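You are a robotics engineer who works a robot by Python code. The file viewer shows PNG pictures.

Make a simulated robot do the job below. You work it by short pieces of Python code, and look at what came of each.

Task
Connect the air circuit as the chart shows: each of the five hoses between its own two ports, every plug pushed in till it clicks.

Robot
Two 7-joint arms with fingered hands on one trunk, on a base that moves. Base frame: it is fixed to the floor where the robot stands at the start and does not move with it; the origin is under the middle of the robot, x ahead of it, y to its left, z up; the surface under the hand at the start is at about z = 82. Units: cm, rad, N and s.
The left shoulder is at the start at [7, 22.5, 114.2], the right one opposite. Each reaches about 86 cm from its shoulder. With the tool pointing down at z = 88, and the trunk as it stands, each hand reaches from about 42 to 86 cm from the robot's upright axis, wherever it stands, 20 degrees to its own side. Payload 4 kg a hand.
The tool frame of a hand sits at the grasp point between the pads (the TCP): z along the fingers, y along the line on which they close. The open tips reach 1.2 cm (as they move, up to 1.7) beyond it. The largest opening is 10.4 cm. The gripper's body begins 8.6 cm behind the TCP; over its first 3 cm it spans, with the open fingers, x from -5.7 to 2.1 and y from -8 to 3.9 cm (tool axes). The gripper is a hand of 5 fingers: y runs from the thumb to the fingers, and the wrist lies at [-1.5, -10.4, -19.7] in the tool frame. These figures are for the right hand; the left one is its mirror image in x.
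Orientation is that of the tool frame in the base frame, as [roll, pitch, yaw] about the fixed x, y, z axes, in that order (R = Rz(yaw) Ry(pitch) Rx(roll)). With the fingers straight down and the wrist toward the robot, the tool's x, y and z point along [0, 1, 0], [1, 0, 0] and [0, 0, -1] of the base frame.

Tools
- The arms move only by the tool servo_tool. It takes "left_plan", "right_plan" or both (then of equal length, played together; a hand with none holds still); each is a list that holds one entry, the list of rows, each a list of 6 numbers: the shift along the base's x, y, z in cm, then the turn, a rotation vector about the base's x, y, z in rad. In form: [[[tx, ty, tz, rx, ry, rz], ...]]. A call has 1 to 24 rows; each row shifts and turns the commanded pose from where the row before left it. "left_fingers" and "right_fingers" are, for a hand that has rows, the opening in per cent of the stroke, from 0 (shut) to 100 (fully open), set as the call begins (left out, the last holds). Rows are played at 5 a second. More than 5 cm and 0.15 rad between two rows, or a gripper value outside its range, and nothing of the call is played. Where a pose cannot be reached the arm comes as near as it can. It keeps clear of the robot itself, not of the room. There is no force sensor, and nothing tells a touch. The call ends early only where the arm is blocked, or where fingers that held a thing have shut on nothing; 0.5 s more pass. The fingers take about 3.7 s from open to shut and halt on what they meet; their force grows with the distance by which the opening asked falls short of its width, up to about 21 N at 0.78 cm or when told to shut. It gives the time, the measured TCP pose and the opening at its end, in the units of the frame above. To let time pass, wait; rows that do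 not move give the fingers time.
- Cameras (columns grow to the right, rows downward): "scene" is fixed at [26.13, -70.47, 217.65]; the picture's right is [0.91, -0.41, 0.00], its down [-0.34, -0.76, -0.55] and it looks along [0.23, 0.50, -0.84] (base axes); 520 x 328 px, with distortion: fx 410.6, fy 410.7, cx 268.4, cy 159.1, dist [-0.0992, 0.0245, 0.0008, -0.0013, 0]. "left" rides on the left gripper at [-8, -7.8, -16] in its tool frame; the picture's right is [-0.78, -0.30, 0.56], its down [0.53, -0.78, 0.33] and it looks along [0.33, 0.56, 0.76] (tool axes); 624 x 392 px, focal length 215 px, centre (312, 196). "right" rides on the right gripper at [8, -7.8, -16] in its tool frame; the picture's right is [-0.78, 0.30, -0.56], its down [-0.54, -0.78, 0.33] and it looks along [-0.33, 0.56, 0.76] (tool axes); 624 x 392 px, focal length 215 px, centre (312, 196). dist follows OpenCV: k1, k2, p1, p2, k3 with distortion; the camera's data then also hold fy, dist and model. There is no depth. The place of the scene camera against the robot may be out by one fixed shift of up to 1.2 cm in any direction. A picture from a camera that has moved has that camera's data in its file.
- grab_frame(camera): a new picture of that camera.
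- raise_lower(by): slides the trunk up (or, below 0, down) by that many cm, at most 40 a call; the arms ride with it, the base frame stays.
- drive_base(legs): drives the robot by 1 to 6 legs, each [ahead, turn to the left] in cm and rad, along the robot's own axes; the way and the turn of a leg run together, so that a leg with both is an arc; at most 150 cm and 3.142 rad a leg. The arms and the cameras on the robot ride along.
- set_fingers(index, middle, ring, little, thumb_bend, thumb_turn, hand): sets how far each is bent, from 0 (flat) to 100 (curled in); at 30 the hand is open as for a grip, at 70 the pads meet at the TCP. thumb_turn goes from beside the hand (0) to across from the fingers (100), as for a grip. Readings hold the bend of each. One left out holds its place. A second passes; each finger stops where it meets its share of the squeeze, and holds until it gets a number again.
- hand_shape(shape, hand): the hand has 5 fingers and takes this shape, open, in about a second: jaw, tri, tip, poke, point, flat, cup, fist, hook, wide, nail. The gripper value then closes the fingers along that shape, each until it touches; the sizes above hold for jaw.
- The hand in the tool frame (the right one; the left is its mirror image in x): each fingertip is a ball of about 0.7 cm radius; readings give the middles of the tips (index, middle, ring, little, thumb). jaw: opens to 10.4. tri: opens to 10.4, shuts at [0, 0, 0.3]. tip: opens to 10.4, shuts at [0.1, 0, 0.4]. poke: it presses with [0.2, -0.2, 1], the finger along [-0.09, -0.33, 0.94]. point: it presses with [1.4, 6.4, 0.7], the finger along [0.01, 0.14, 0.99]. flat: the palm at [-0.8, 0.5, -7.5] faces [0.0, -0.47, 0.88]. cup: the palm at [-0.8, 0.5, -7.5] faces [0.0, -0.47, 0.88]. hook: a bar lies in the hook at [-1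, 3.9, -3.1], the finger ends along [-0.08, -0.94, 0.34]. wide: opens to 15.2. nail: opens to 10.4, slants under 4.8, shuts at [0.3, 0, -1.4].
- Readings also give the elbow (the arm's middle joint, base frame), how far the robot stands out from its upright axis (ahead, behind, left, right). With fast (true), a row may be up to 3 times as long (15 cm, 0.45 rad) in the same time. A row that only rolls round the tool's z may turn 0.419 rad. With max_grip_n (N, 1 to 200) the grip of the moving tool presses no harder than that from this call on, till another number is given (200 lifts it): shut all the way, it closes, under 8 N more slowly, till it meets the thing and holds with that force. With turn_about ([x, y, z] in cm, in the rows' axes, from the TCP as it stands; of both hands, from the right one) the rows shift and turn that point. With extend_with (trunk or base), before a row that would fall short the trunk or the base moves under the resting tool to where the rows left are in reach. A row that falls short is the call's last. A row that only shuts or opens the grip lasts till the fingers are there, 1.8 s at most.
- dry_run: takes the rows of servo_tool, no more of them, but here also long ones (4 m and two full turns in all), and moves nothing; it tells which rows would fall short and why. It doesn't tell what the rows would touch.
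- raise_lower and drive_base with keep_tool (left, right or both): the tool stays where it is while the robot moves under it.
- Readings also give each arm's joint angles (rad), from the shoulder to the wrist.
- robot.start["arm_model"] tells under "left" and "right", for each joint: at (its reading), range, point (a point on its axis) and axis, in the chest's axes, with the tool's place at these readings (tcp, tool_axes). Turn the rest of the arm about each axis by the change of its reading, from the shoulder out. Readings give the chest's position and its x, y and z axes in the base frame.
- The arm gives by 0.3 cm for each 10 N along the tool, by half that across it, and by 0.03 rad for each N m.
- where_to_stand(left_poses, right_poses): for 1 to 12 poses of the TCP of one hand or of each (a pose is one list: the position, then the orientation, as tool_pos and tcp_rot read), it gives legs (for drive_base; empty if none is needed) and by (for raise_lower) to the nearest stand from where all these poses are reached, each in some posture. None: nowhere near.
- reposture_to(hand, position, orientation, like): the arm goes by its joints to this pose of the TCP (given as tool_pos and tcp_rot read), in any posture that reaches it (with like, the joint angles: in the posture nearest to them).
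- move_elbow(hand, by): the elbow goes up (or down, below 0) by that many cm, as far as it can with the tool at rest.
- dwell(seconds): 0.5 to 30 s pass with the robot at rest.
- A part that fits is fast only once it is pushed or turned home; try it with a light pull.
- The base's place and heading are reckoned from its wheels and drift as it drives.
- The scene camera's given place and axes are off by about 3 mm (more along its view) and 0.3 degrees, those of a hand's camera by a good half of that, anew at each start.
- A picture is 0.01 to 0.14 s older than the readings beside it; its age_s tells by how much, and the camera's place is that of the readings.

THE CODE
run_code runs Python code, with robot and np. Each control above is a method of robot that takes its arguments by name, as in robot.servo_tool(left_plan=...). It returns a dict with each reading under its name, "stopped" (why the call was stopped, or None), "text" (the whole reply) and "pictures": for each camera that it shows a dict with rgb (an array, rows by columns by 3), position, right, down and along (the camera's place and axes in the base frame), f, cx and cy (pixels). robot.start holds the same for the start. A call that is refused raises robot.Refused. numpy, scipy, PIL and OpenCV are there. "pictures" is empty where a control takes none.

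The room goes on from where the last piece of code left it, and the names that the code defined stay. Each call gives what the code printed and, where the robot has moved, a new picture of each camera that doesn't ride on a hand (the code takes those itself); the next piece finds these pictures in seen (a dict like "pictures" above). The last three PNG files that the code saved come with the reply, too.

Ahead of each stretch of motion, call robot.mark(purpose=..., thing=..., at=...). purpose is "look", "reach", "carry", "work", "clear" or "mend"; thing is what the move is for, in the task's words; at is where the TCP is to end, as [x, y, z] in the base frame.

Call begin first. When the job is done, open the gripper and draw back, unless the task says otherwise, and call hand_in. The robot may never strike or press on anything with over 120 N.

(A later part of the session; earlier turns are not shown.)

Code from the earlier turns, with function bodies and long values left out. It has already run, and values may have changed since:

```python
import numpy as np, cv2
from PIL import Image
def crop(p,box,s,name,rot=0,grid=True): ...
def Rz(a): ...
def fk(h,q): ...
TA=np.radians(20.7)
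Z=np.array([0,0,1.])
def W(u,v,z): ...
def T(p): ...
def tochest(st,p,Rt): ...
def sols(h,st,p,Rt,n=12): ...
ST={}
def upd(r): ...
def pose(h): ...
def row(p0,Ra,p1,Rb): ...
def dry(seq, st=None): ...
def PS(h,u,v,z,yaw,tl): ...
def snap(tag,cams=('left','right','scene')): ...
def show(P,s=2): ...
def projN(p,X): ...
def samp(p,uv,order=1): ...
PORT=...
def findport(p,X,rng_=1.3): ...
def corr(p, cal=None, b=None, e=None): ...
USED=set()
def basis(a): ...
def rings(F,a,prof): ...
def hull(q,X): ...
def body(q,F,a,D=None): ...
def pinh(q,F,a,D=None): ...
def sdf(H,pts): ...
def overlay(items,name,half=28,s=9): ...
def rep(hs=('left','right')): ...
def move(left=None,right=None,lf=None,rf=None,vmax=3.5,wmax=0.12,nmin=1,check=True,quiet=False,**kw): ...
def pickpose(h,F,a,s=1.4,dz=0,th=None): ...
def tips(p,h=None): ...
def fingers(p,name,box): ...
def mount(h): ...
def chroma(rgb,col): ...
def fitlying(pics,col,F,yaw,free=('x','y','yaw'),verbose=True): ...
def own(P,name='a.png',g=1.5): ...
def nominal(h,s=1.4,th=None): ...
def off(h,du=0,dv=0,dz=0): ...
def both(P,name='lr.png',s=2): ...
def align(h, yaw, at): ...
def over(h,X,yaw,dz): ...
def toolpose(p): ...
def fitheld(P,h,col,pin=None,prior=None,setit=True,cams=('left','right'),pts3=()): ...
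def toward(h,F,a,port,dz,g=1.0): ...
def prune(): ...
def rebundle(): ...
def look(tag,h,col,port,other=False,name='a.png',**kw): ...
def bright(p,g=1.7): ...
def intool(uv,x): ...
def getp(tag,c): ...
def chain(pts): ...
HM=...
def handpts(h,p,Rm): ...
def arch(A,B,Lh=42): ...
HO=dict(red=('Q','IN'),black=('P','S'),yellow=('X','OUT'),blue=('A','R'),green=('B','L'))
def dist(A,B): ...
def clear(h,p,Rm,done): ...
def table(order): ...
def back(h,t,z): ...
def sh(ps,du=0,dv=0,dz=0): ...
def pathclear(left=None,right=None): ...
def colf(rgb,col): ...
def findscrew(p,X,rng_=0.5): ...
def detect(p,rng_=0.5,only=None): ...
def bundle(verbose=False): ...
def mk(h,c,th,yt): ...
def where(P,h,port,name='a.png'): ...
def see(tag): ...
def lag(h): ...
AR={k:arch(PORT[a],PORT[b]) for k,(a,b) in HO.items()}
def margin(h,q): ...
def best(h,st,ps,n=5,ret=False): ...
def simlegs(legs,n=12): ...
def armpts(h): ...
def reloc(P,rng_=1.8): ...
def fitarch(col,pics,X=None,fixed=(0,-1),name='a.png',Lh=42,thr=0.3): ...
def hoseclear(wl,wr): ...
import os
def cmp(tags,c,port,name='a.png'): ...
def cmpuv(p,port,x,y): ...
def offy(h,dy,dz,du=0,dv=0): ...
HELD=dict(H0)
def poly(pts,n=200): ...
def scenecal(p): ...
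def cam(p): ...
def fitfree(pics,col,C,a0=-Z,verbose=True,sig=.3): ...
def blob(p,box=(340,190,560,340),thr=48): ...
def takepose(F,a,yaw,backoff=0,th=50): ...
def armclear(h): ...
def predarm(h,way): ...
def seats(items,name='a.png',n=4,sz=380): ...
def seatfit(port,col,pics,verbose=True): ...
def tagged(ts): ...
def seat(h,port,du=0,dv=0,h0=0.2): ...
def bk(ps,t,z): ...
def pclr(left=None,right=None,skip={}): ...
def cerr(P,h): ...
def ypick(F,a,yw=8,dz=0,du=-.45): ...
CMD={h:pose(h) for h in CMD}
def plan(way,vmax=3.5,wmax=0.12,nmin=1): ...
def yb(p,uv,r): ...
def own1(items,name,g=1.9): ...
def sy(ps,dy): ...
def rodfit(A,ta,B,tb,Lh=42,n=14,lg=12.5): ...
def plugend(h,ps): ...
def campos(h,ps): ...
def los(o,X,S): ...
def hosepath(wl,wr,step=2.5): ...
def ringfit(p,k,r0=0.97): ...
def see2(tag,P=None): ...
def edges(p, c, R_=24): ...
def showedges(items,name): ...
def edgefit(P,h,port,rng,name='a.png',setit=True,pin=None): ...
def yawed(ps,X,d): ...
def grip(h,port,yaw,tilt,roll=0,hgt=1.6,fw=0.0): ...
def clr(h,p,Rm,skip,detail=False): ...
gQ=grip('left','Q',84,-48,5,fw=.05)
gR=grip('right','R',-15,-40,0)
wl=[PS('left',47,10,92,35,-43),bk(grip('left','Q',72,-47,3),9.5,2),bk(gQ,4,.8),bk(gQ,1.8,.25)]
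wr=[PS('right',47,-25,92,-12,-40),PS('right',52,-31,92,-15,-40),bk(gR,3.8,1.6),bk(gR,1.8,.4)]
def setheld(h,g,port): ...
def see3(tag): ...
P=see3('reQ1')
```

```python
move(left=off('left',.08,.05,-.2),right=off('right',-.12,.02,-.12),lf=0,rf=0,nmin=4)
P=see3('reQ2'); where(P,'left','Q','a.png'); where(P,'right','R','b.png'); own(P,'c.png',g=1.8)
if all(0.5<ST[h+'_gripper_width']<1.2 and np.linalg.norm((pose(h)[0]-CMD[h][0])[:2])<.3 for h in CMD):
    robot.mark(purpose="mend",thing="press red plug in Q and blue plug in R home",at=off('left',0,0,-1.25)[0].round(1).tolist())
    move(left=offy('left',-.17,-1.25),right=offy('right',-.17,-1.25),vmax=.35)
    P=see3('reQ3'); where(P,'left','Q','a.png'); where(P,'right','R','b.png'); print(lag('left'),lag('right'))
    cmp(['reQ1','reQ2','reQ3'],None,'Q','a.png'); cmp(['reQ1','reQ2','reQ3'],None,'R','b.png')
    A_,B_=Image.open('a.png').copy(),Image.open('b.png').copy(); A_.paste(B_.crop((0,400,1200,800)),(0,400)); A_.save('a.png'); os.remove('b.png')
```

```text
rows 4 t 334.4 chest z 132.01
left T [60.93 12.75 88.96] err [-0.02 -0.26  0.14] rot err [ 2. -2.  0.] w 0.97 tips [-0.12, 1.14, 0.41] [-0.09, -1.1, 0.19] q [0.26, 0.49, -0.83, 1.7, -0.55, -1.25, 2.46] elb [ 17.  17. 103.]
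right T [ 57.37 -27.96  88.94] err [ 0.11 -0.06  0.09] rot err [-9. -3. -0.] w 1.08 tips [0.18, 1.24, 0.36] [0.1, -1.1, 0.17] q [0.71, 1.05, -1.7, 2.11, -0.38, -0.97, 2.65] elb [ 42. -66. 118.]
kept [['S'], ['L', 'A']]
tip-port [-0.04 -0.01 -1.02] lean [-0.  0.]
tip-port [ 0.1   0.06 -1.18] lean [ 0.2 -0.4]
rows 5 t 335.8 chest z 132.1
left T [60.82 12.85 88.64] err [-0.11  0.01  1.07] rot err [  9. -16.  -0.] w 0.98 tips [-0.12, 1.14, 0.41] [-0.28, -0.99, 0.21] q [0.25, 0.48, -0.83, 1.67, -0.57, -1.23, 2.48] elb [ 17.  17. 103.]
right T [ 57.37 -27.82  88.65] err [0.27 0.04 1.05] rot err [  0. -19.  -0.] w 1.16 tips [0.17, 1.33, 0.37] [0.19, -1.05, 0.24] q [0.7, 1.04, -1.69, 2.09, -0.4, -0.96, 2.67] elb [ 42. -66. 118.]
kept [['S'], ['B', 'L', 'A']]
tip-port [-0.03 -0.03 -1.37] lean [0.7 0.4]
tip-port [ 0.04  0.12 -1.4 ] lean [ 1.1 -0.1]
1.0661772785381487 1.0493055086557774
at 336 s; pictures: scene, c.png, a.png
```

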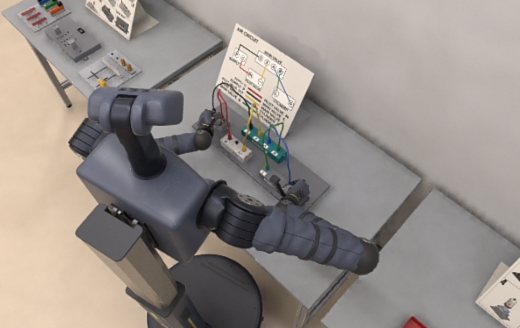

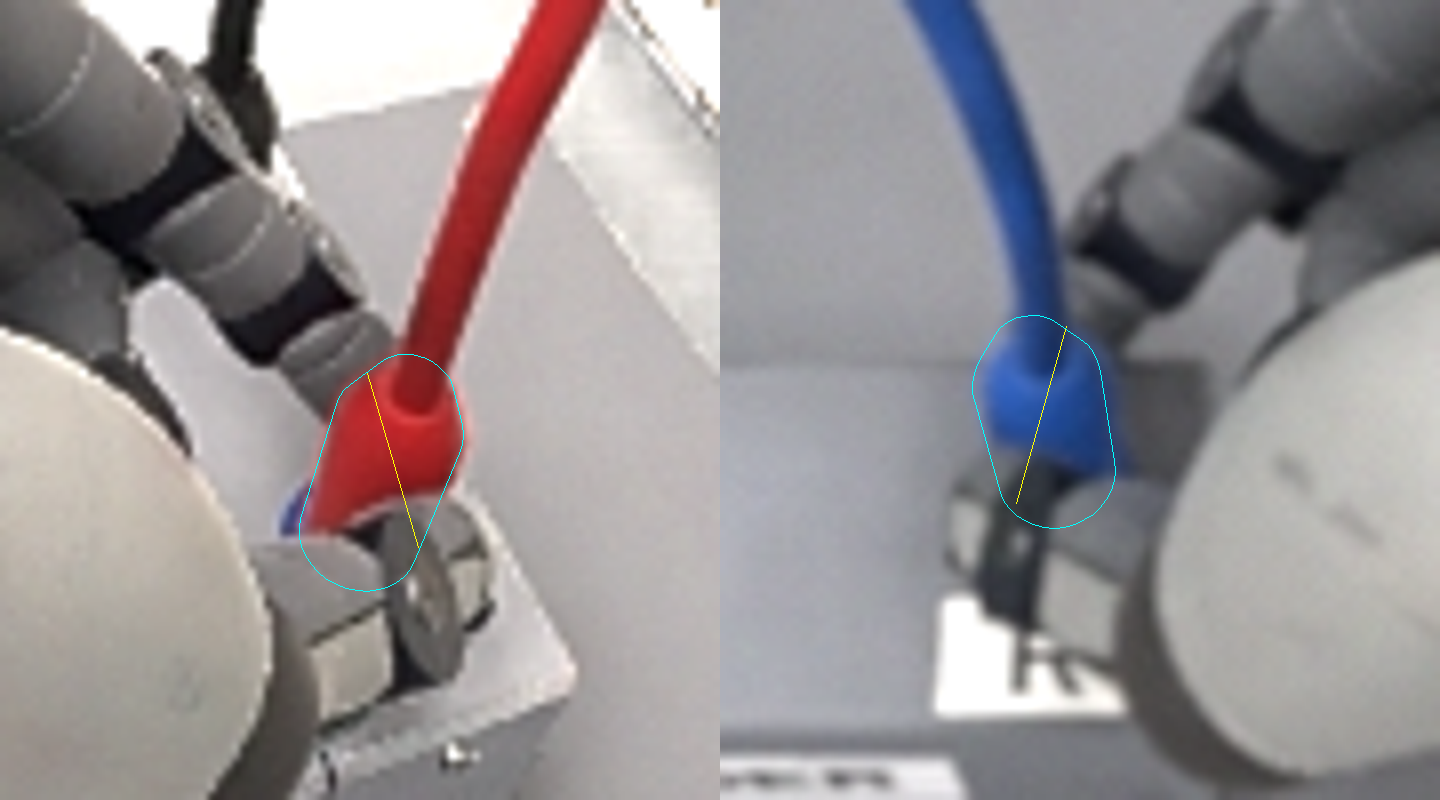

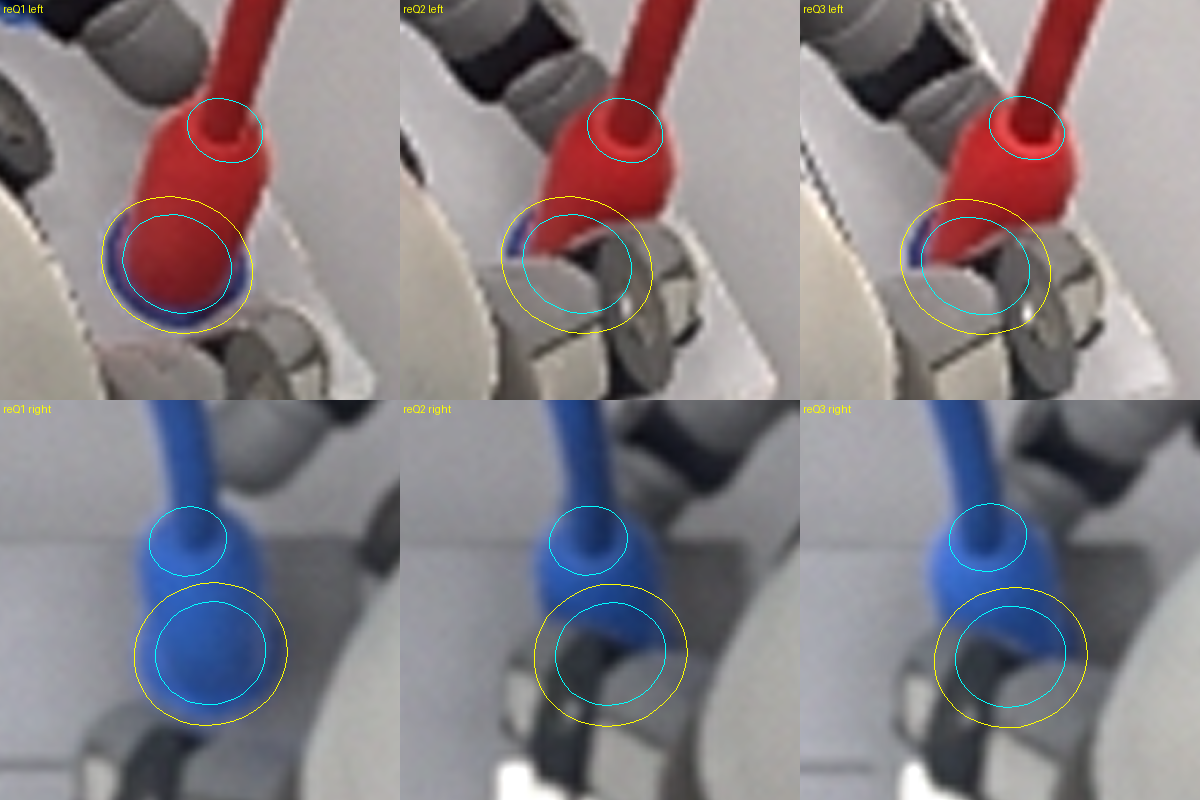

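```python
robot.mark(purpose="clear",thing="red plug in Q and blue plug in R",at=off('left',0,0,.9)[0].round(1).tolist())
move(left=offy('left',0.15,0.85),right=offy('right',0.15,0.85),lf=26,rf=26,vmax=.6,nmin=2)
P=see3('reQ4'); cmp(['reQ1','reQ3','reQ4'],None,'Q','a.png'); cmp(['reQ1','reQ3','reQ4'],None,'R','b.png')
A_,B_=Image.open('a.png').copy(),Image.open('b.png').copy(); A_.paste(B_.crop((0,400,1200,800)),(0,400)); A_.save('a.png'); os.remove('b.png')
gA=grip('right','A',-66,-52,-4)
print(clr('right',*gA,'A',True),clr('right',*sh(gA,0,0,-.3),'A'),'low',(handpts('right',*gA)[:,2]-HM[:,3]).min())
for b_ in (1.5,3,5,7,9,12):
    o_=sorted([(round(min(clr('right',*sy(bk(grip('right','A',y,-52,-4),b_,dz),dy),None if b_>2 else 'A'))-.03*abs(dy)-.005*abs(y+66),2),y,dy,dz) for y in (-76,-71,-66,-61,-56) for dy in (-1.5,-1,-.5,0,.5,1,1.5) for dz in (0,.5,1,2)],reverse=True); print(b_,o_[:5],clr('right',*bk(gA,b_,.5),'A'))
```

```text
rows 2 t 336.6 chest z 132.05
left T [60.92 12.84 88.3 ] err [-0.03 -0.15 -0.12] rot err [ 2.  2. -1.] w 1.83 tips [-0.13, 1.69, 0.36] [-0.28, -1.58, 0.18] q [0.25, 0.48, -0.82, 1.68, -0.55, -1.24, 2.46] elb [ 17.  17. 103.]
right T [ 57.39 -27.88  88.57] err [0.15 0.02 0.12] rot err [-6. -0.  0.] w 2.07 tips [0.23, 1.68, 0.4] [0.22, -1.52, 0.16] q [0.7, 1.04, -1.69, 2.1, -0.38, -0.97, 2.65] elb [ 42. -65. 118.]
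kept [['S'], ['B', 'L', 'A']]
{'yellow': (0.9, [0.0, -4.0, -12.0], 98), 'green': (0.5, [0.0, 3.0, -3.0], 92)} (0.6, 0.6, 8.5) low 87.66534054537955
1.5 [(0.78, -71, 0, 0), (0.67, -71, 0, 0.5), (0.58, -66, -0.5, 0.5), (0.58, -66, -0.5, 0), (0.57, -66, -1, 0.5)] (0.6, 0.1, 10.2)
3 [(0.73, -76, 0.5, 0.5), (0.73, -76, 0.5, 0), (0.66, -71, -0.5, 0), (0.57, -66, -1, 0.5), (0.57, -66, -1, 0)] (0.6, -0.3, 11.5)
5 [(1.06, -71, -0.5, 0.5), (1.04, -76, 0.5, 1), (1.04, -76, 0.5, 0.5), (1.04, -76, 0.5, 0), (0.96, -71, -0.5, 2)] (0.6, -0.4, 13.2)
7 [(1.65, -76, 0, 1), (1.55, -71, -1, 2), (1.55, -71, -1, 1), (1.55, -76, 0, 2), (1.55, -76, 0, 0.5)] (1.0, -0.2, 14.9)
9 [(2.23, -71, -1.5, 2), (2.23, -76, -0.5, 2), (2.14, -76, -0.5, 1), (2.03, -71, -1.5, 1), (2.03, -71, -1.5, 0.5)] (1.0, -0.0, 16.6)
12 [(3.54, -76, -0.5, 2), (3.54, -76, -0.5, 1), (3.44, -76, -0.5, 0.5), (3.43, -71, -1.5, 2), (3.42, -76, -1, 2)] (1.0, 1.3, 19.2)
at 337 s; pictures: scene, a.png
```

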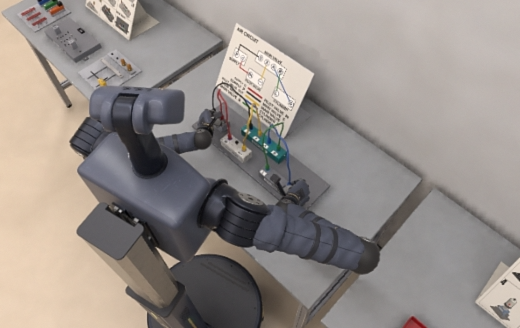

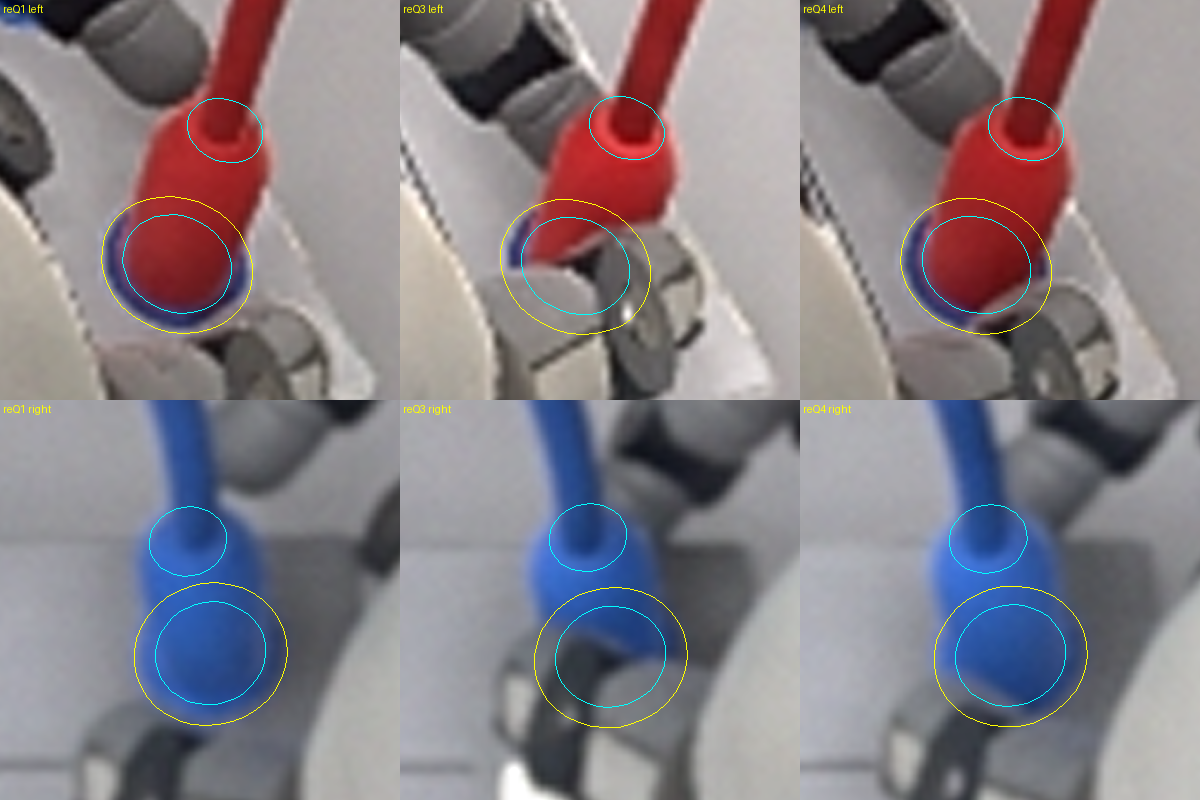

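```python
gA=grip('right','A',-70,-53,-3)
wr=[back('right',3.8,1.8),PS('right',50.5,-29,92.5,-24,-42),PS('right',49,-18,92,-48,-48),sy(bk(grip('right','A',-66,-53,-3),14,1.5),-2.3),sy(bk(gA,9,1),-1.5),sy(bk(gA,4.5,.5),-.7)]
wl=[back('left',4,1.6),PS('left',52.5,12.5,91,70,-46),PS('left',49.5,13,91,42,-42),PS('left',48.5,13,91,15,-40),PS('left',48.5,13,90.7,9,-40),PS('left',48.5,13,90.5,4,-40)]
pclr(wl,wr,{'left':'Q','right':'R'}); print(dry({'left':wl+wl[-1:]*2,'right':wr+[gA,sh(gA,0,0,-1.3)]})[:300]); predarm('right',wr+[gA]); print([T(w[0]).round(1) for w in wr], clr('right',*gA,'A'))
rows=plan({'left':wl,'right':wr},2.5,.11); print(len(rows['left']),robot.dry_run(left_plan=[rows['left']],right_plan=[rows['right']])['text'][:300])
```

```text
left hard [1.3, 2.3, 3.5, 4.8, 6.1, 6.9, 7.5, 7.9, 8.3, 8.6, 8.9, 9.1, 9.2, 9.3, 9.4, 9.5, 9.6, 9.5, 9.4, 9.3, 9.1, 9.1, 9.0, 8.9] 
   soft [1.8, 2.8, 4.0, 5.3, 6.4, 7.1, 7.7, 8.1, 8.5, 8.9, 9.1, 9.3, 9.4, 9.4, 9.4, 9.3, 9.2, 9.1, 9.0, 8.9, 8.8, 8.6, 8.5, 8.4]
right hard [10.4, 12.5, 13.0, 12.7, 12.7, 12.6, 12.3, 11.3, 10.1, 8.7, 7.5, 6.5, 5.7, 5.1, 4.5, 4.1, 3.8, 3.8, 3.7, 3.1, 2.5, 1.7, 1.6, 1.7] 
   soft [3.4, 4.2, 4.1, 3.2, 3.3, 4.4, 5.1, 5.6, 6.2, 7.0, 7.4, 6.4, 5.6, 5.0, 4.5, 4.2, 4.0, 4.0, 3.8, 3.0, 2.1, 1.8, 1.2, 0.8]
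hand-hand [29.5, 31.6, 32.6, 33.1, 33.0, 32.9, 32.4, 31.1, 29.3, 27.4, 25.5, 23.9, 22.8, 21.7, 20.8, 19.9, 19.1, 18.2, 17.4, 17.0, 17.1, 16.3, 15.7, 15.4]
every row is in reach
left fingertips at the last pose, as now bent (base frame): [[42.8, 29.9, 90.3], [38.8, 33.0, 94.4], [37.9, 34.6, 93.9], [37.2, 35.6, 93.5], [39.2, 28.3, 90.6]]
right fingertips at the last pose, as now bent (base frame): [[66.5, 14.1, 87.6], [60.8, 12.4, 90.2], [59.5, 11.5, 89
right arm clearance [15.8 17.7 18.4 19.4 20.9 22.1 22.8 23.2 22.9 22.  20.9 19.9 18.8 18.3 18.4 17.3 15.7 14.  12.5 10.9  9.3  7.4  6.4] elbow [ 40. -34. 104.] q [ 0.55 -0.06 -1.23  1.18 -0.57 -1.73  2.89]
[array([ 56.3, -31.6,  90.3]), array([ 50.5, -29. ,  92.5]), array([ 49., -18.,  92.]), array([ 52.2, -11.7,  90.4]), array([57.1, -9.9, 89.9]), array([61.7, -9.3, 89.4])] (0.8, 0.4, 8.7)
19 every row is in reach
left fingertips at the last pose, as now bent (base frame): [[42.8, 29.7, 90.2], [38.8, 32.8, 94.3], [37.9, 34.4, 93.8], [37.2, 35.5, 93.4], [39.3, 28.1, 90.5]]
right fingertips at the last pose, as now bent (base frame): [[62.7, 11.9, 89.6], [57.0, 10.2, 92.2], [55.6, 9.3, 91.
at 337 s; pictures: scene
```

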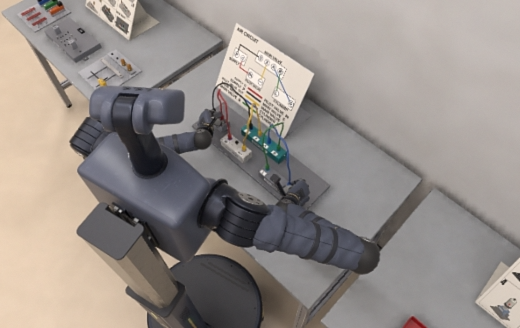

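```python
robot.mark(purpose="mend",thing="blue plug in A, slightly proud after the test pull",at=gA[0].round(1).tolist())
move(left=wl,right=wr,rf=25,vmax=2.5,wmax=.11)
setheld('right',gA,'A')
P=see3('reA0'); both(P); print(T(cerr(P,'right')).round(2)); crop(P['scene'],(200,80,320,200),8,'a.png')
```

```text
rows 19 t 341.0 chest z 132.05
left T [48.51 12.87 90.44] err [ 0.01 -0.13 -0.06] rot err [ 1.  2. -3.] w 2.46 tips [-0.1, 2.0, 0.37] [-0.02, -2.08, 0.25] q [1.28, 1.18, -2.13, 1.72, 0.33, 0.19, 1.74] elb [ 17.  33. 127.]
right T [61.59 -9.21 89.64] err [-0.07  0.09  0.22] rot err [-8.  1.  5.] w 2.49 tips [0.07, 1.99, 0.41] [0.02, -2.09, 0.32] q [0.48, -0.03, -1.27, 1.33, -0.62, -1.84, 2.87] elb [ 38. -35. 103.]
kept [['s1', 'IN', 'Q'], ['R', 'S']]
[-0.01  0.02  0.15]
at 341 s; pictures: scene, lr.png, a.png
```

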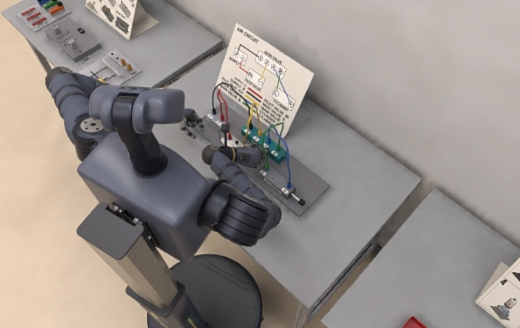

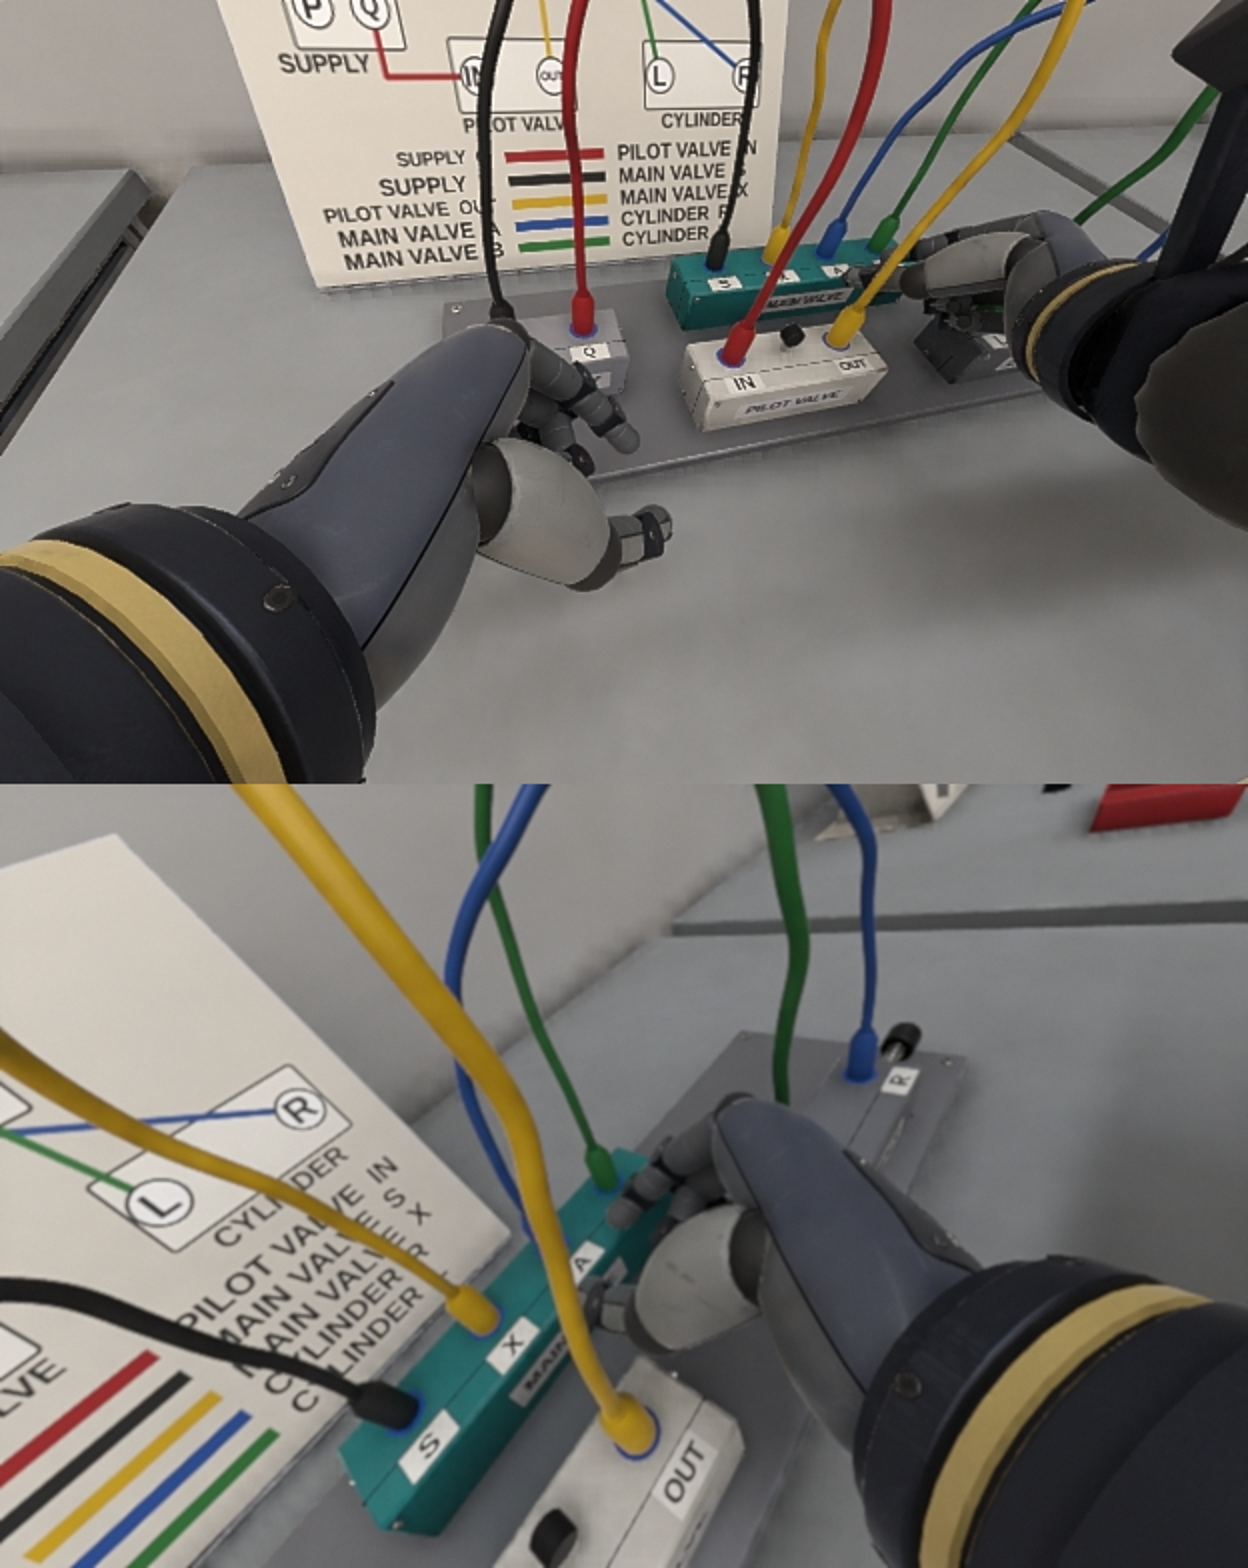

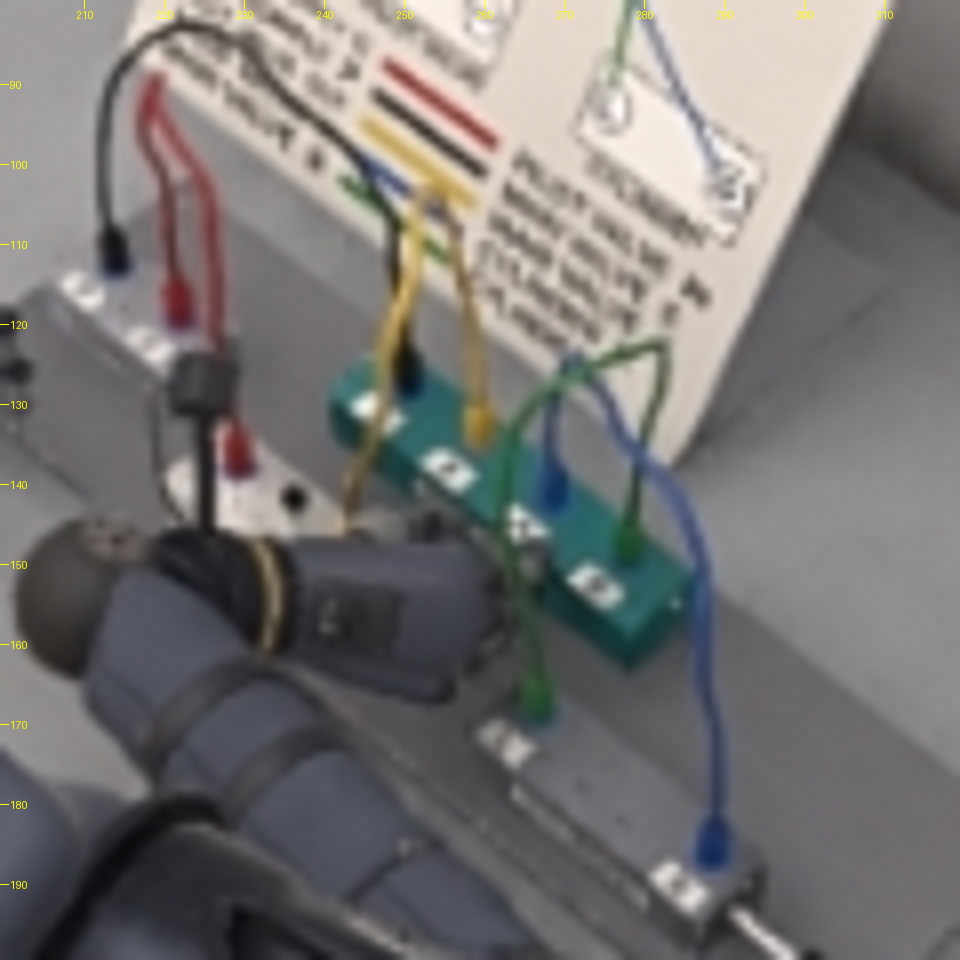

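```python
tg=(gA[0]-cerr(P,'right')*.7,gA[1])
move(right=[sy(bk(tg,2,.15),-.25),tg],vmax=1.2)
P=see3('reA1'); where(P,'right','A','a.png'); both(P); crop(P['scene'],(200,80,320,200),8,'b.png')
```

```text
rows 5 t 342.4 chest z 131.95
right T [66.27 -8.63 88.85] err [ 0.08 -0.04  0.03] rot err [-7. -1. -6.] w 2.49 tips [0.07, 1.99, 0.41] [0.02, -2.09, 0.32] q [0.62, -0.04, -1.33, 1.17, -0.46, -1.77, 2.95] elb [ 42. -34. 105.]
kept [['s1', 'IN', 'Q'], ['R', 'X', 'OUT', 'S']]
tip-port [ 0.07 -0.09 -1.1 ] lean [-0.  -0.4]
at 342 s; pictures: scene, a.png, lr.png, b.png
```

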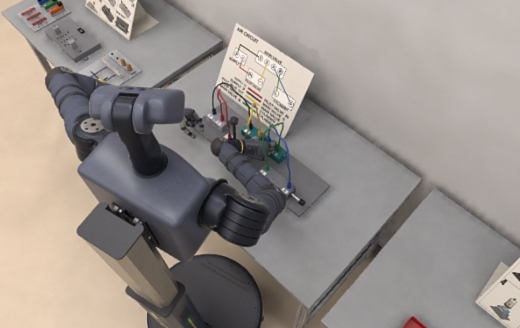

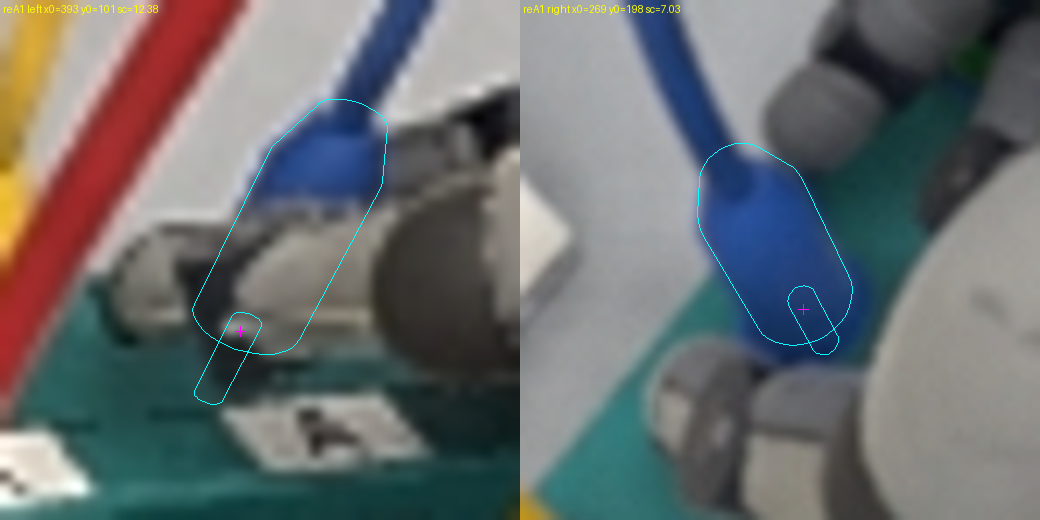

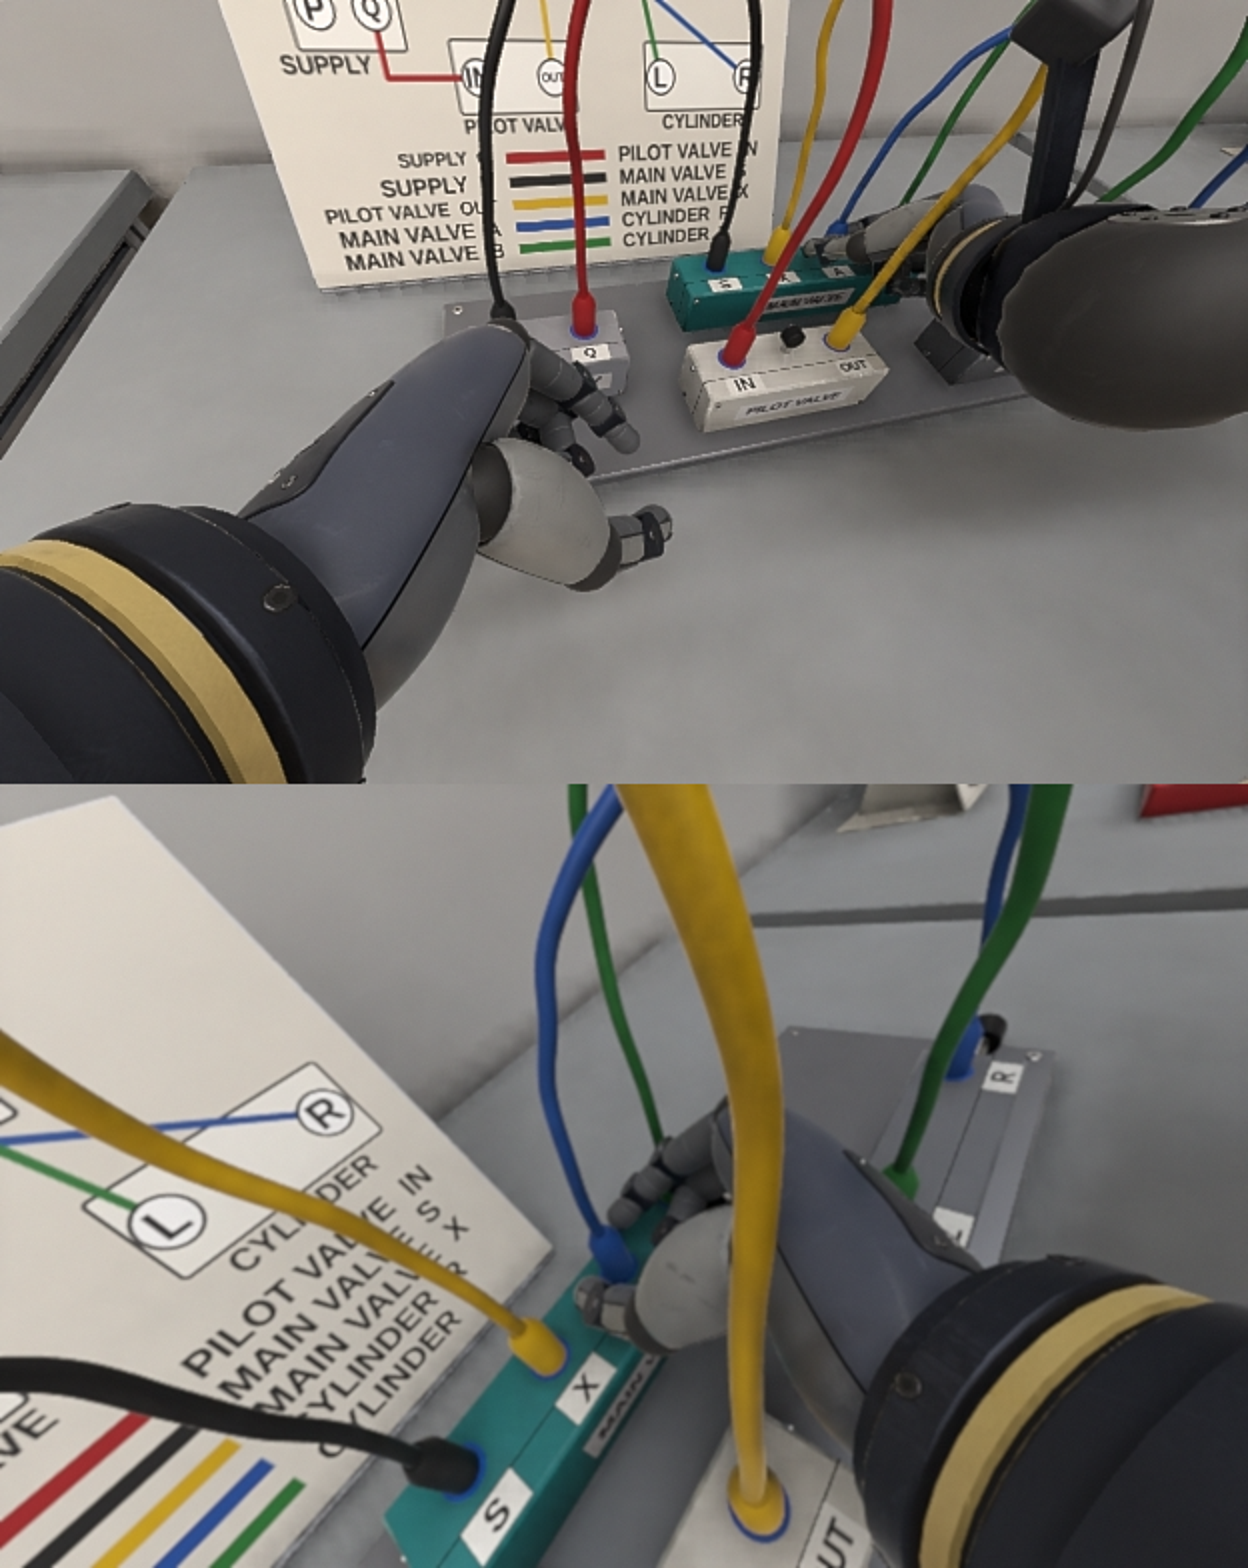

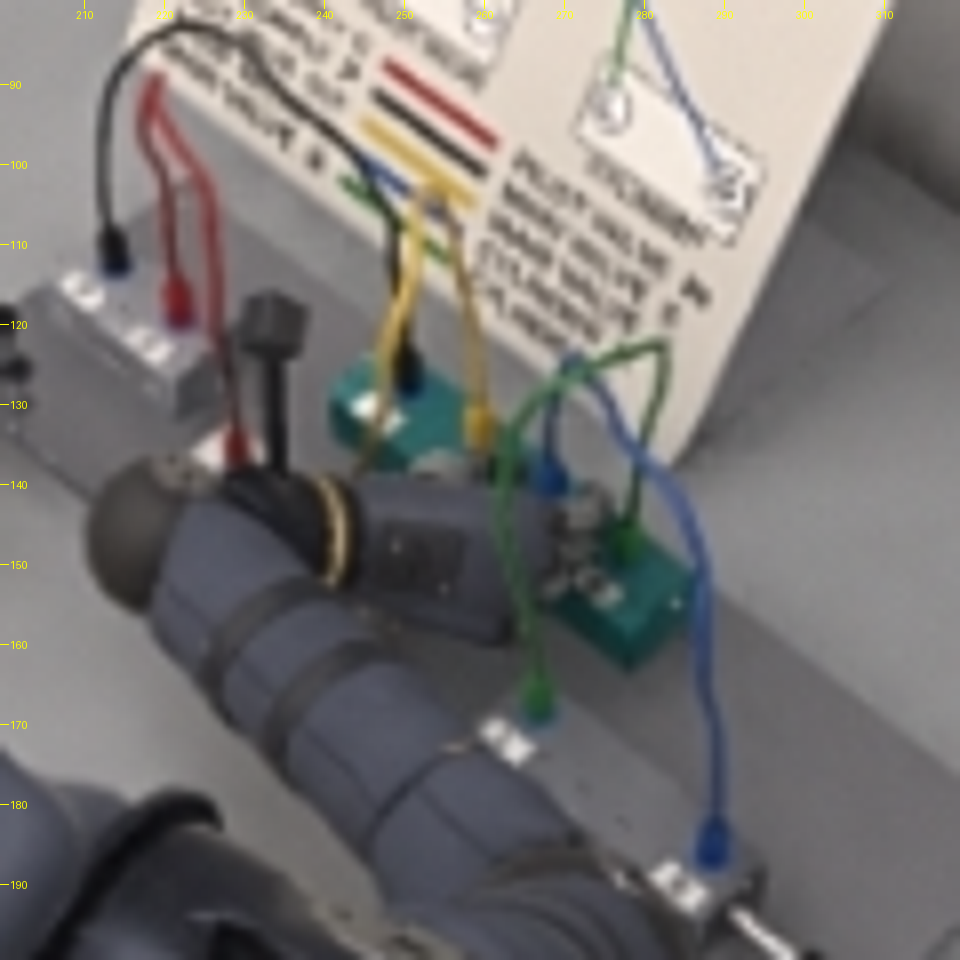

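```python
move(right=off('right',-.06,.08,0),rf=0,nmin=4)
P=see3('reA2'); where(P,'right','A','a.png')
if 0.5<ST['right_gripper_width']<1.25 and np.linalg.norm((pose('right')[0]-CMD['right'][0])[:2])<.35:
    robot.mark(purpose="mend",thing="press blue plug in A home",at=off('right',0,0,-1.2)[0].round(1).tolist())
    move(right=offy('right',-.15,-1.2),vmax=.35)
    P=see3('reA3'); where(P,'right','A','a.png'); print(lag('right')); cmp(['reA1','reA2','reA3'],None,'A','a.png')
```

```text
rows 4 t 344.5 chest z 131.95
right T [66.26 -8.59 88.87] err [ 0.13 -0.07  0.05] rot err [-7. -1. -6.] w 0.71 tips [0.07, 1.01, 0.41] [0.09, -1.36, 0.28] q [0.62, -0.04, -1.33, 1.17, -0.46, -1.77, 2.95] elb [ 42. -34. 106.]
kept [['s1', 'IN', 'Q'], ['OUT', 'S']]
tip-port [ 0.05 -0.07 -1.16] lean [-0.1 -0.3]
rows 5 t 345.7 chest z 132.06
right T [66.38 -8.36 88.49] err [0.3  0.01 0.87] rot err [ -3. -14.  -5.] w 0.72 tips [0.08, 1.14, 0.28] [0.19, -0.98, 0.28] q [0.62, -0.06, -1.33, 1.14, -0.47, -1.75, 2.96] elb [ 42. -33. 105.]
kept [['s1', 'IN', 'Q'], ['R', 'X', 'OUT', 'S']]
tip-port [ 0.11  0.05 -1.35] lean [ 0.9 -0.4]
0.8703280946965464
at 346 s; pictures: scene, a.png
```

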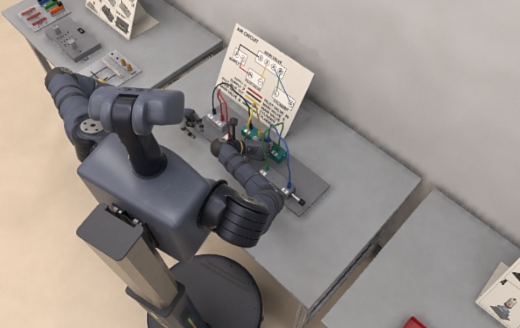

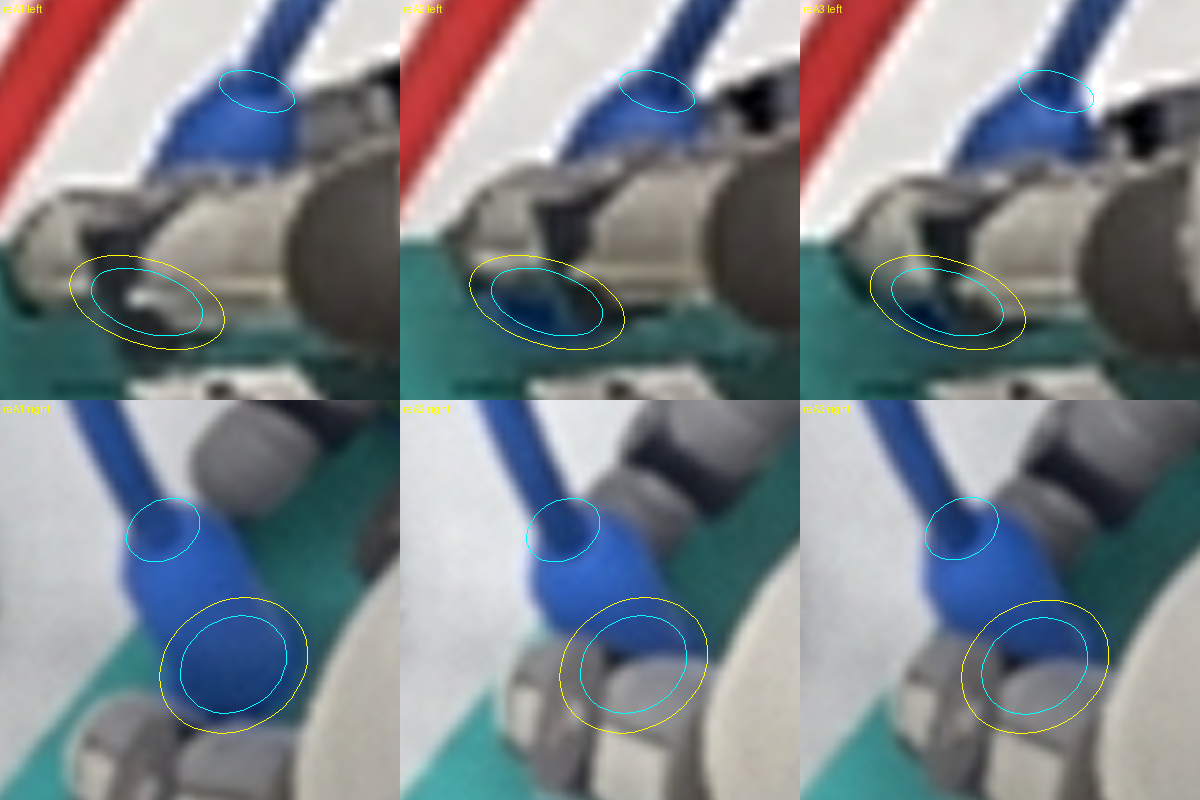

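```python
endR=PS('right',44.5,-21,93,-20,-42)
robot.mark(purpose="clear",thing="blue plug in A and the finished circuit",at=endR[0].round(1).tolist())
move(right=offy('right',0.12,0.9),rf=25,vmax=.4,nmin=3)
wr=[sy(bk(gA,2,.15),-.25),sy(bk(gA,4.5,.5),-.7),sy(bk(gA,9,1),-1.5),sy(bk(grip('right','A',-66,-53,-3),14,1.5),-2.3),PS('right',47.5,-16.5,92,-46,-48),endR]
wl=[off('left',-.1,0,.1),off('left',-.3,0,.2),off('left',-1,0,.5),off('left',-2,0,1),off('left',-3.2,0,1.5),off('left',-4.5,0,2)]
pclr(wl,wr,{'right':'A'})
move(left=wl,right=wr,vmax=1.9,wmax=.11)
P=see3('final2'); both(P)
seats([(P['left'],k) for k in ('P','Q','IN','OUT','S','X','A','B','L','R')],'a.png',n=5,sz=310)
seats([(P['right'],k) for k in ('P','Q','IN','OUT','S','X','A','B','L','R')],'b.png',n=5,sz=310)
```

```text
rows 4 t 347.0 chest z 131.96
right T [66.25 -8.5  88.62] err [ 0.14 -0.01  0.1 ] rot err [-8.  2. -5.] w 2.76 tips [-0.05, 2.09, 0.49] [0.0, -2.07, 0.3] q [0.61, -0.05, -1.32, 1.16, -0.47, -1.76, 2.95] elb [ 42. -34. 106.]
left hard [8.8, 9.0, 9.1, 9.4, 9.8, 10.1, 10.6, 11.0, 11.3, 11.5, 11.7, 11.9, 12.1, 12.3, 12.4, 12.6, 12.8, 12.9, 13.0] 
   soft [8.5, 8.6, 8.7, 9.0, 9.3, 9.7, 10.1, 10.5, 10.8, 11.1, 11.3, 11.6, 11.8, 12.0, 12.3, 12.5, 12.7, 12.9, 13.0]
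right hard [0.8, 1.4, 1.7, 1.6, 2.3, 2.8, 3.3, 3.8, 4.4, 5.1, 5.9, 6.7, 7.5, 8.2, 8.9, 9.6, 10.2, 10.7, 10.8] 
   soft [0.8, 0.7, 0.9, 1.4, 1.9, 2.5, 3.4, 4.1, 4.6, 5.2, 5.9, 6.7, 7.4, 8.1, 8.8, 9.4, 10.0, 10.3, 10.2]
hand-hand [14.1, 14.7, 15.3, 15.9, 16.6, 17.8, 18.9, 19.8, 21.5, 23.3, 24.6, 25.8, 26.7, 27.6, 28.5, 29.3, 30.2, 30.9, 31.3]
rows 17 t 350.9 chest z 132.16
left T [43.89 12.88 92.52] err [-0.11 -0.12  0.02] rot err [ 1.  1. -1.] w 2.46 tips [-0.1, 2.0, 0.37] [-0.02, -2.08, 0.25] q [1.35, 1.32, -2.21, 1.88, 0.27, 0.17, 1.74] elb [ 13.  34. 129.]
right T [ 44.62 -21.01  93.11] err [ 0.12 -0.01  0.11] rot err [-7. -4. -0.] w 2.71 tips [-0.05, 2.09, 0.49] [0.0, -2.07, 0.3] q [0.01, 0.74, -1.23, 2.35, -0.65, -1.35, 2.27] elb [ 30. -62. 106.]
kept [['s4', 'Q'], ['L']]
at 351 s; pictures: scene, lr.png, a.png, b.png
```

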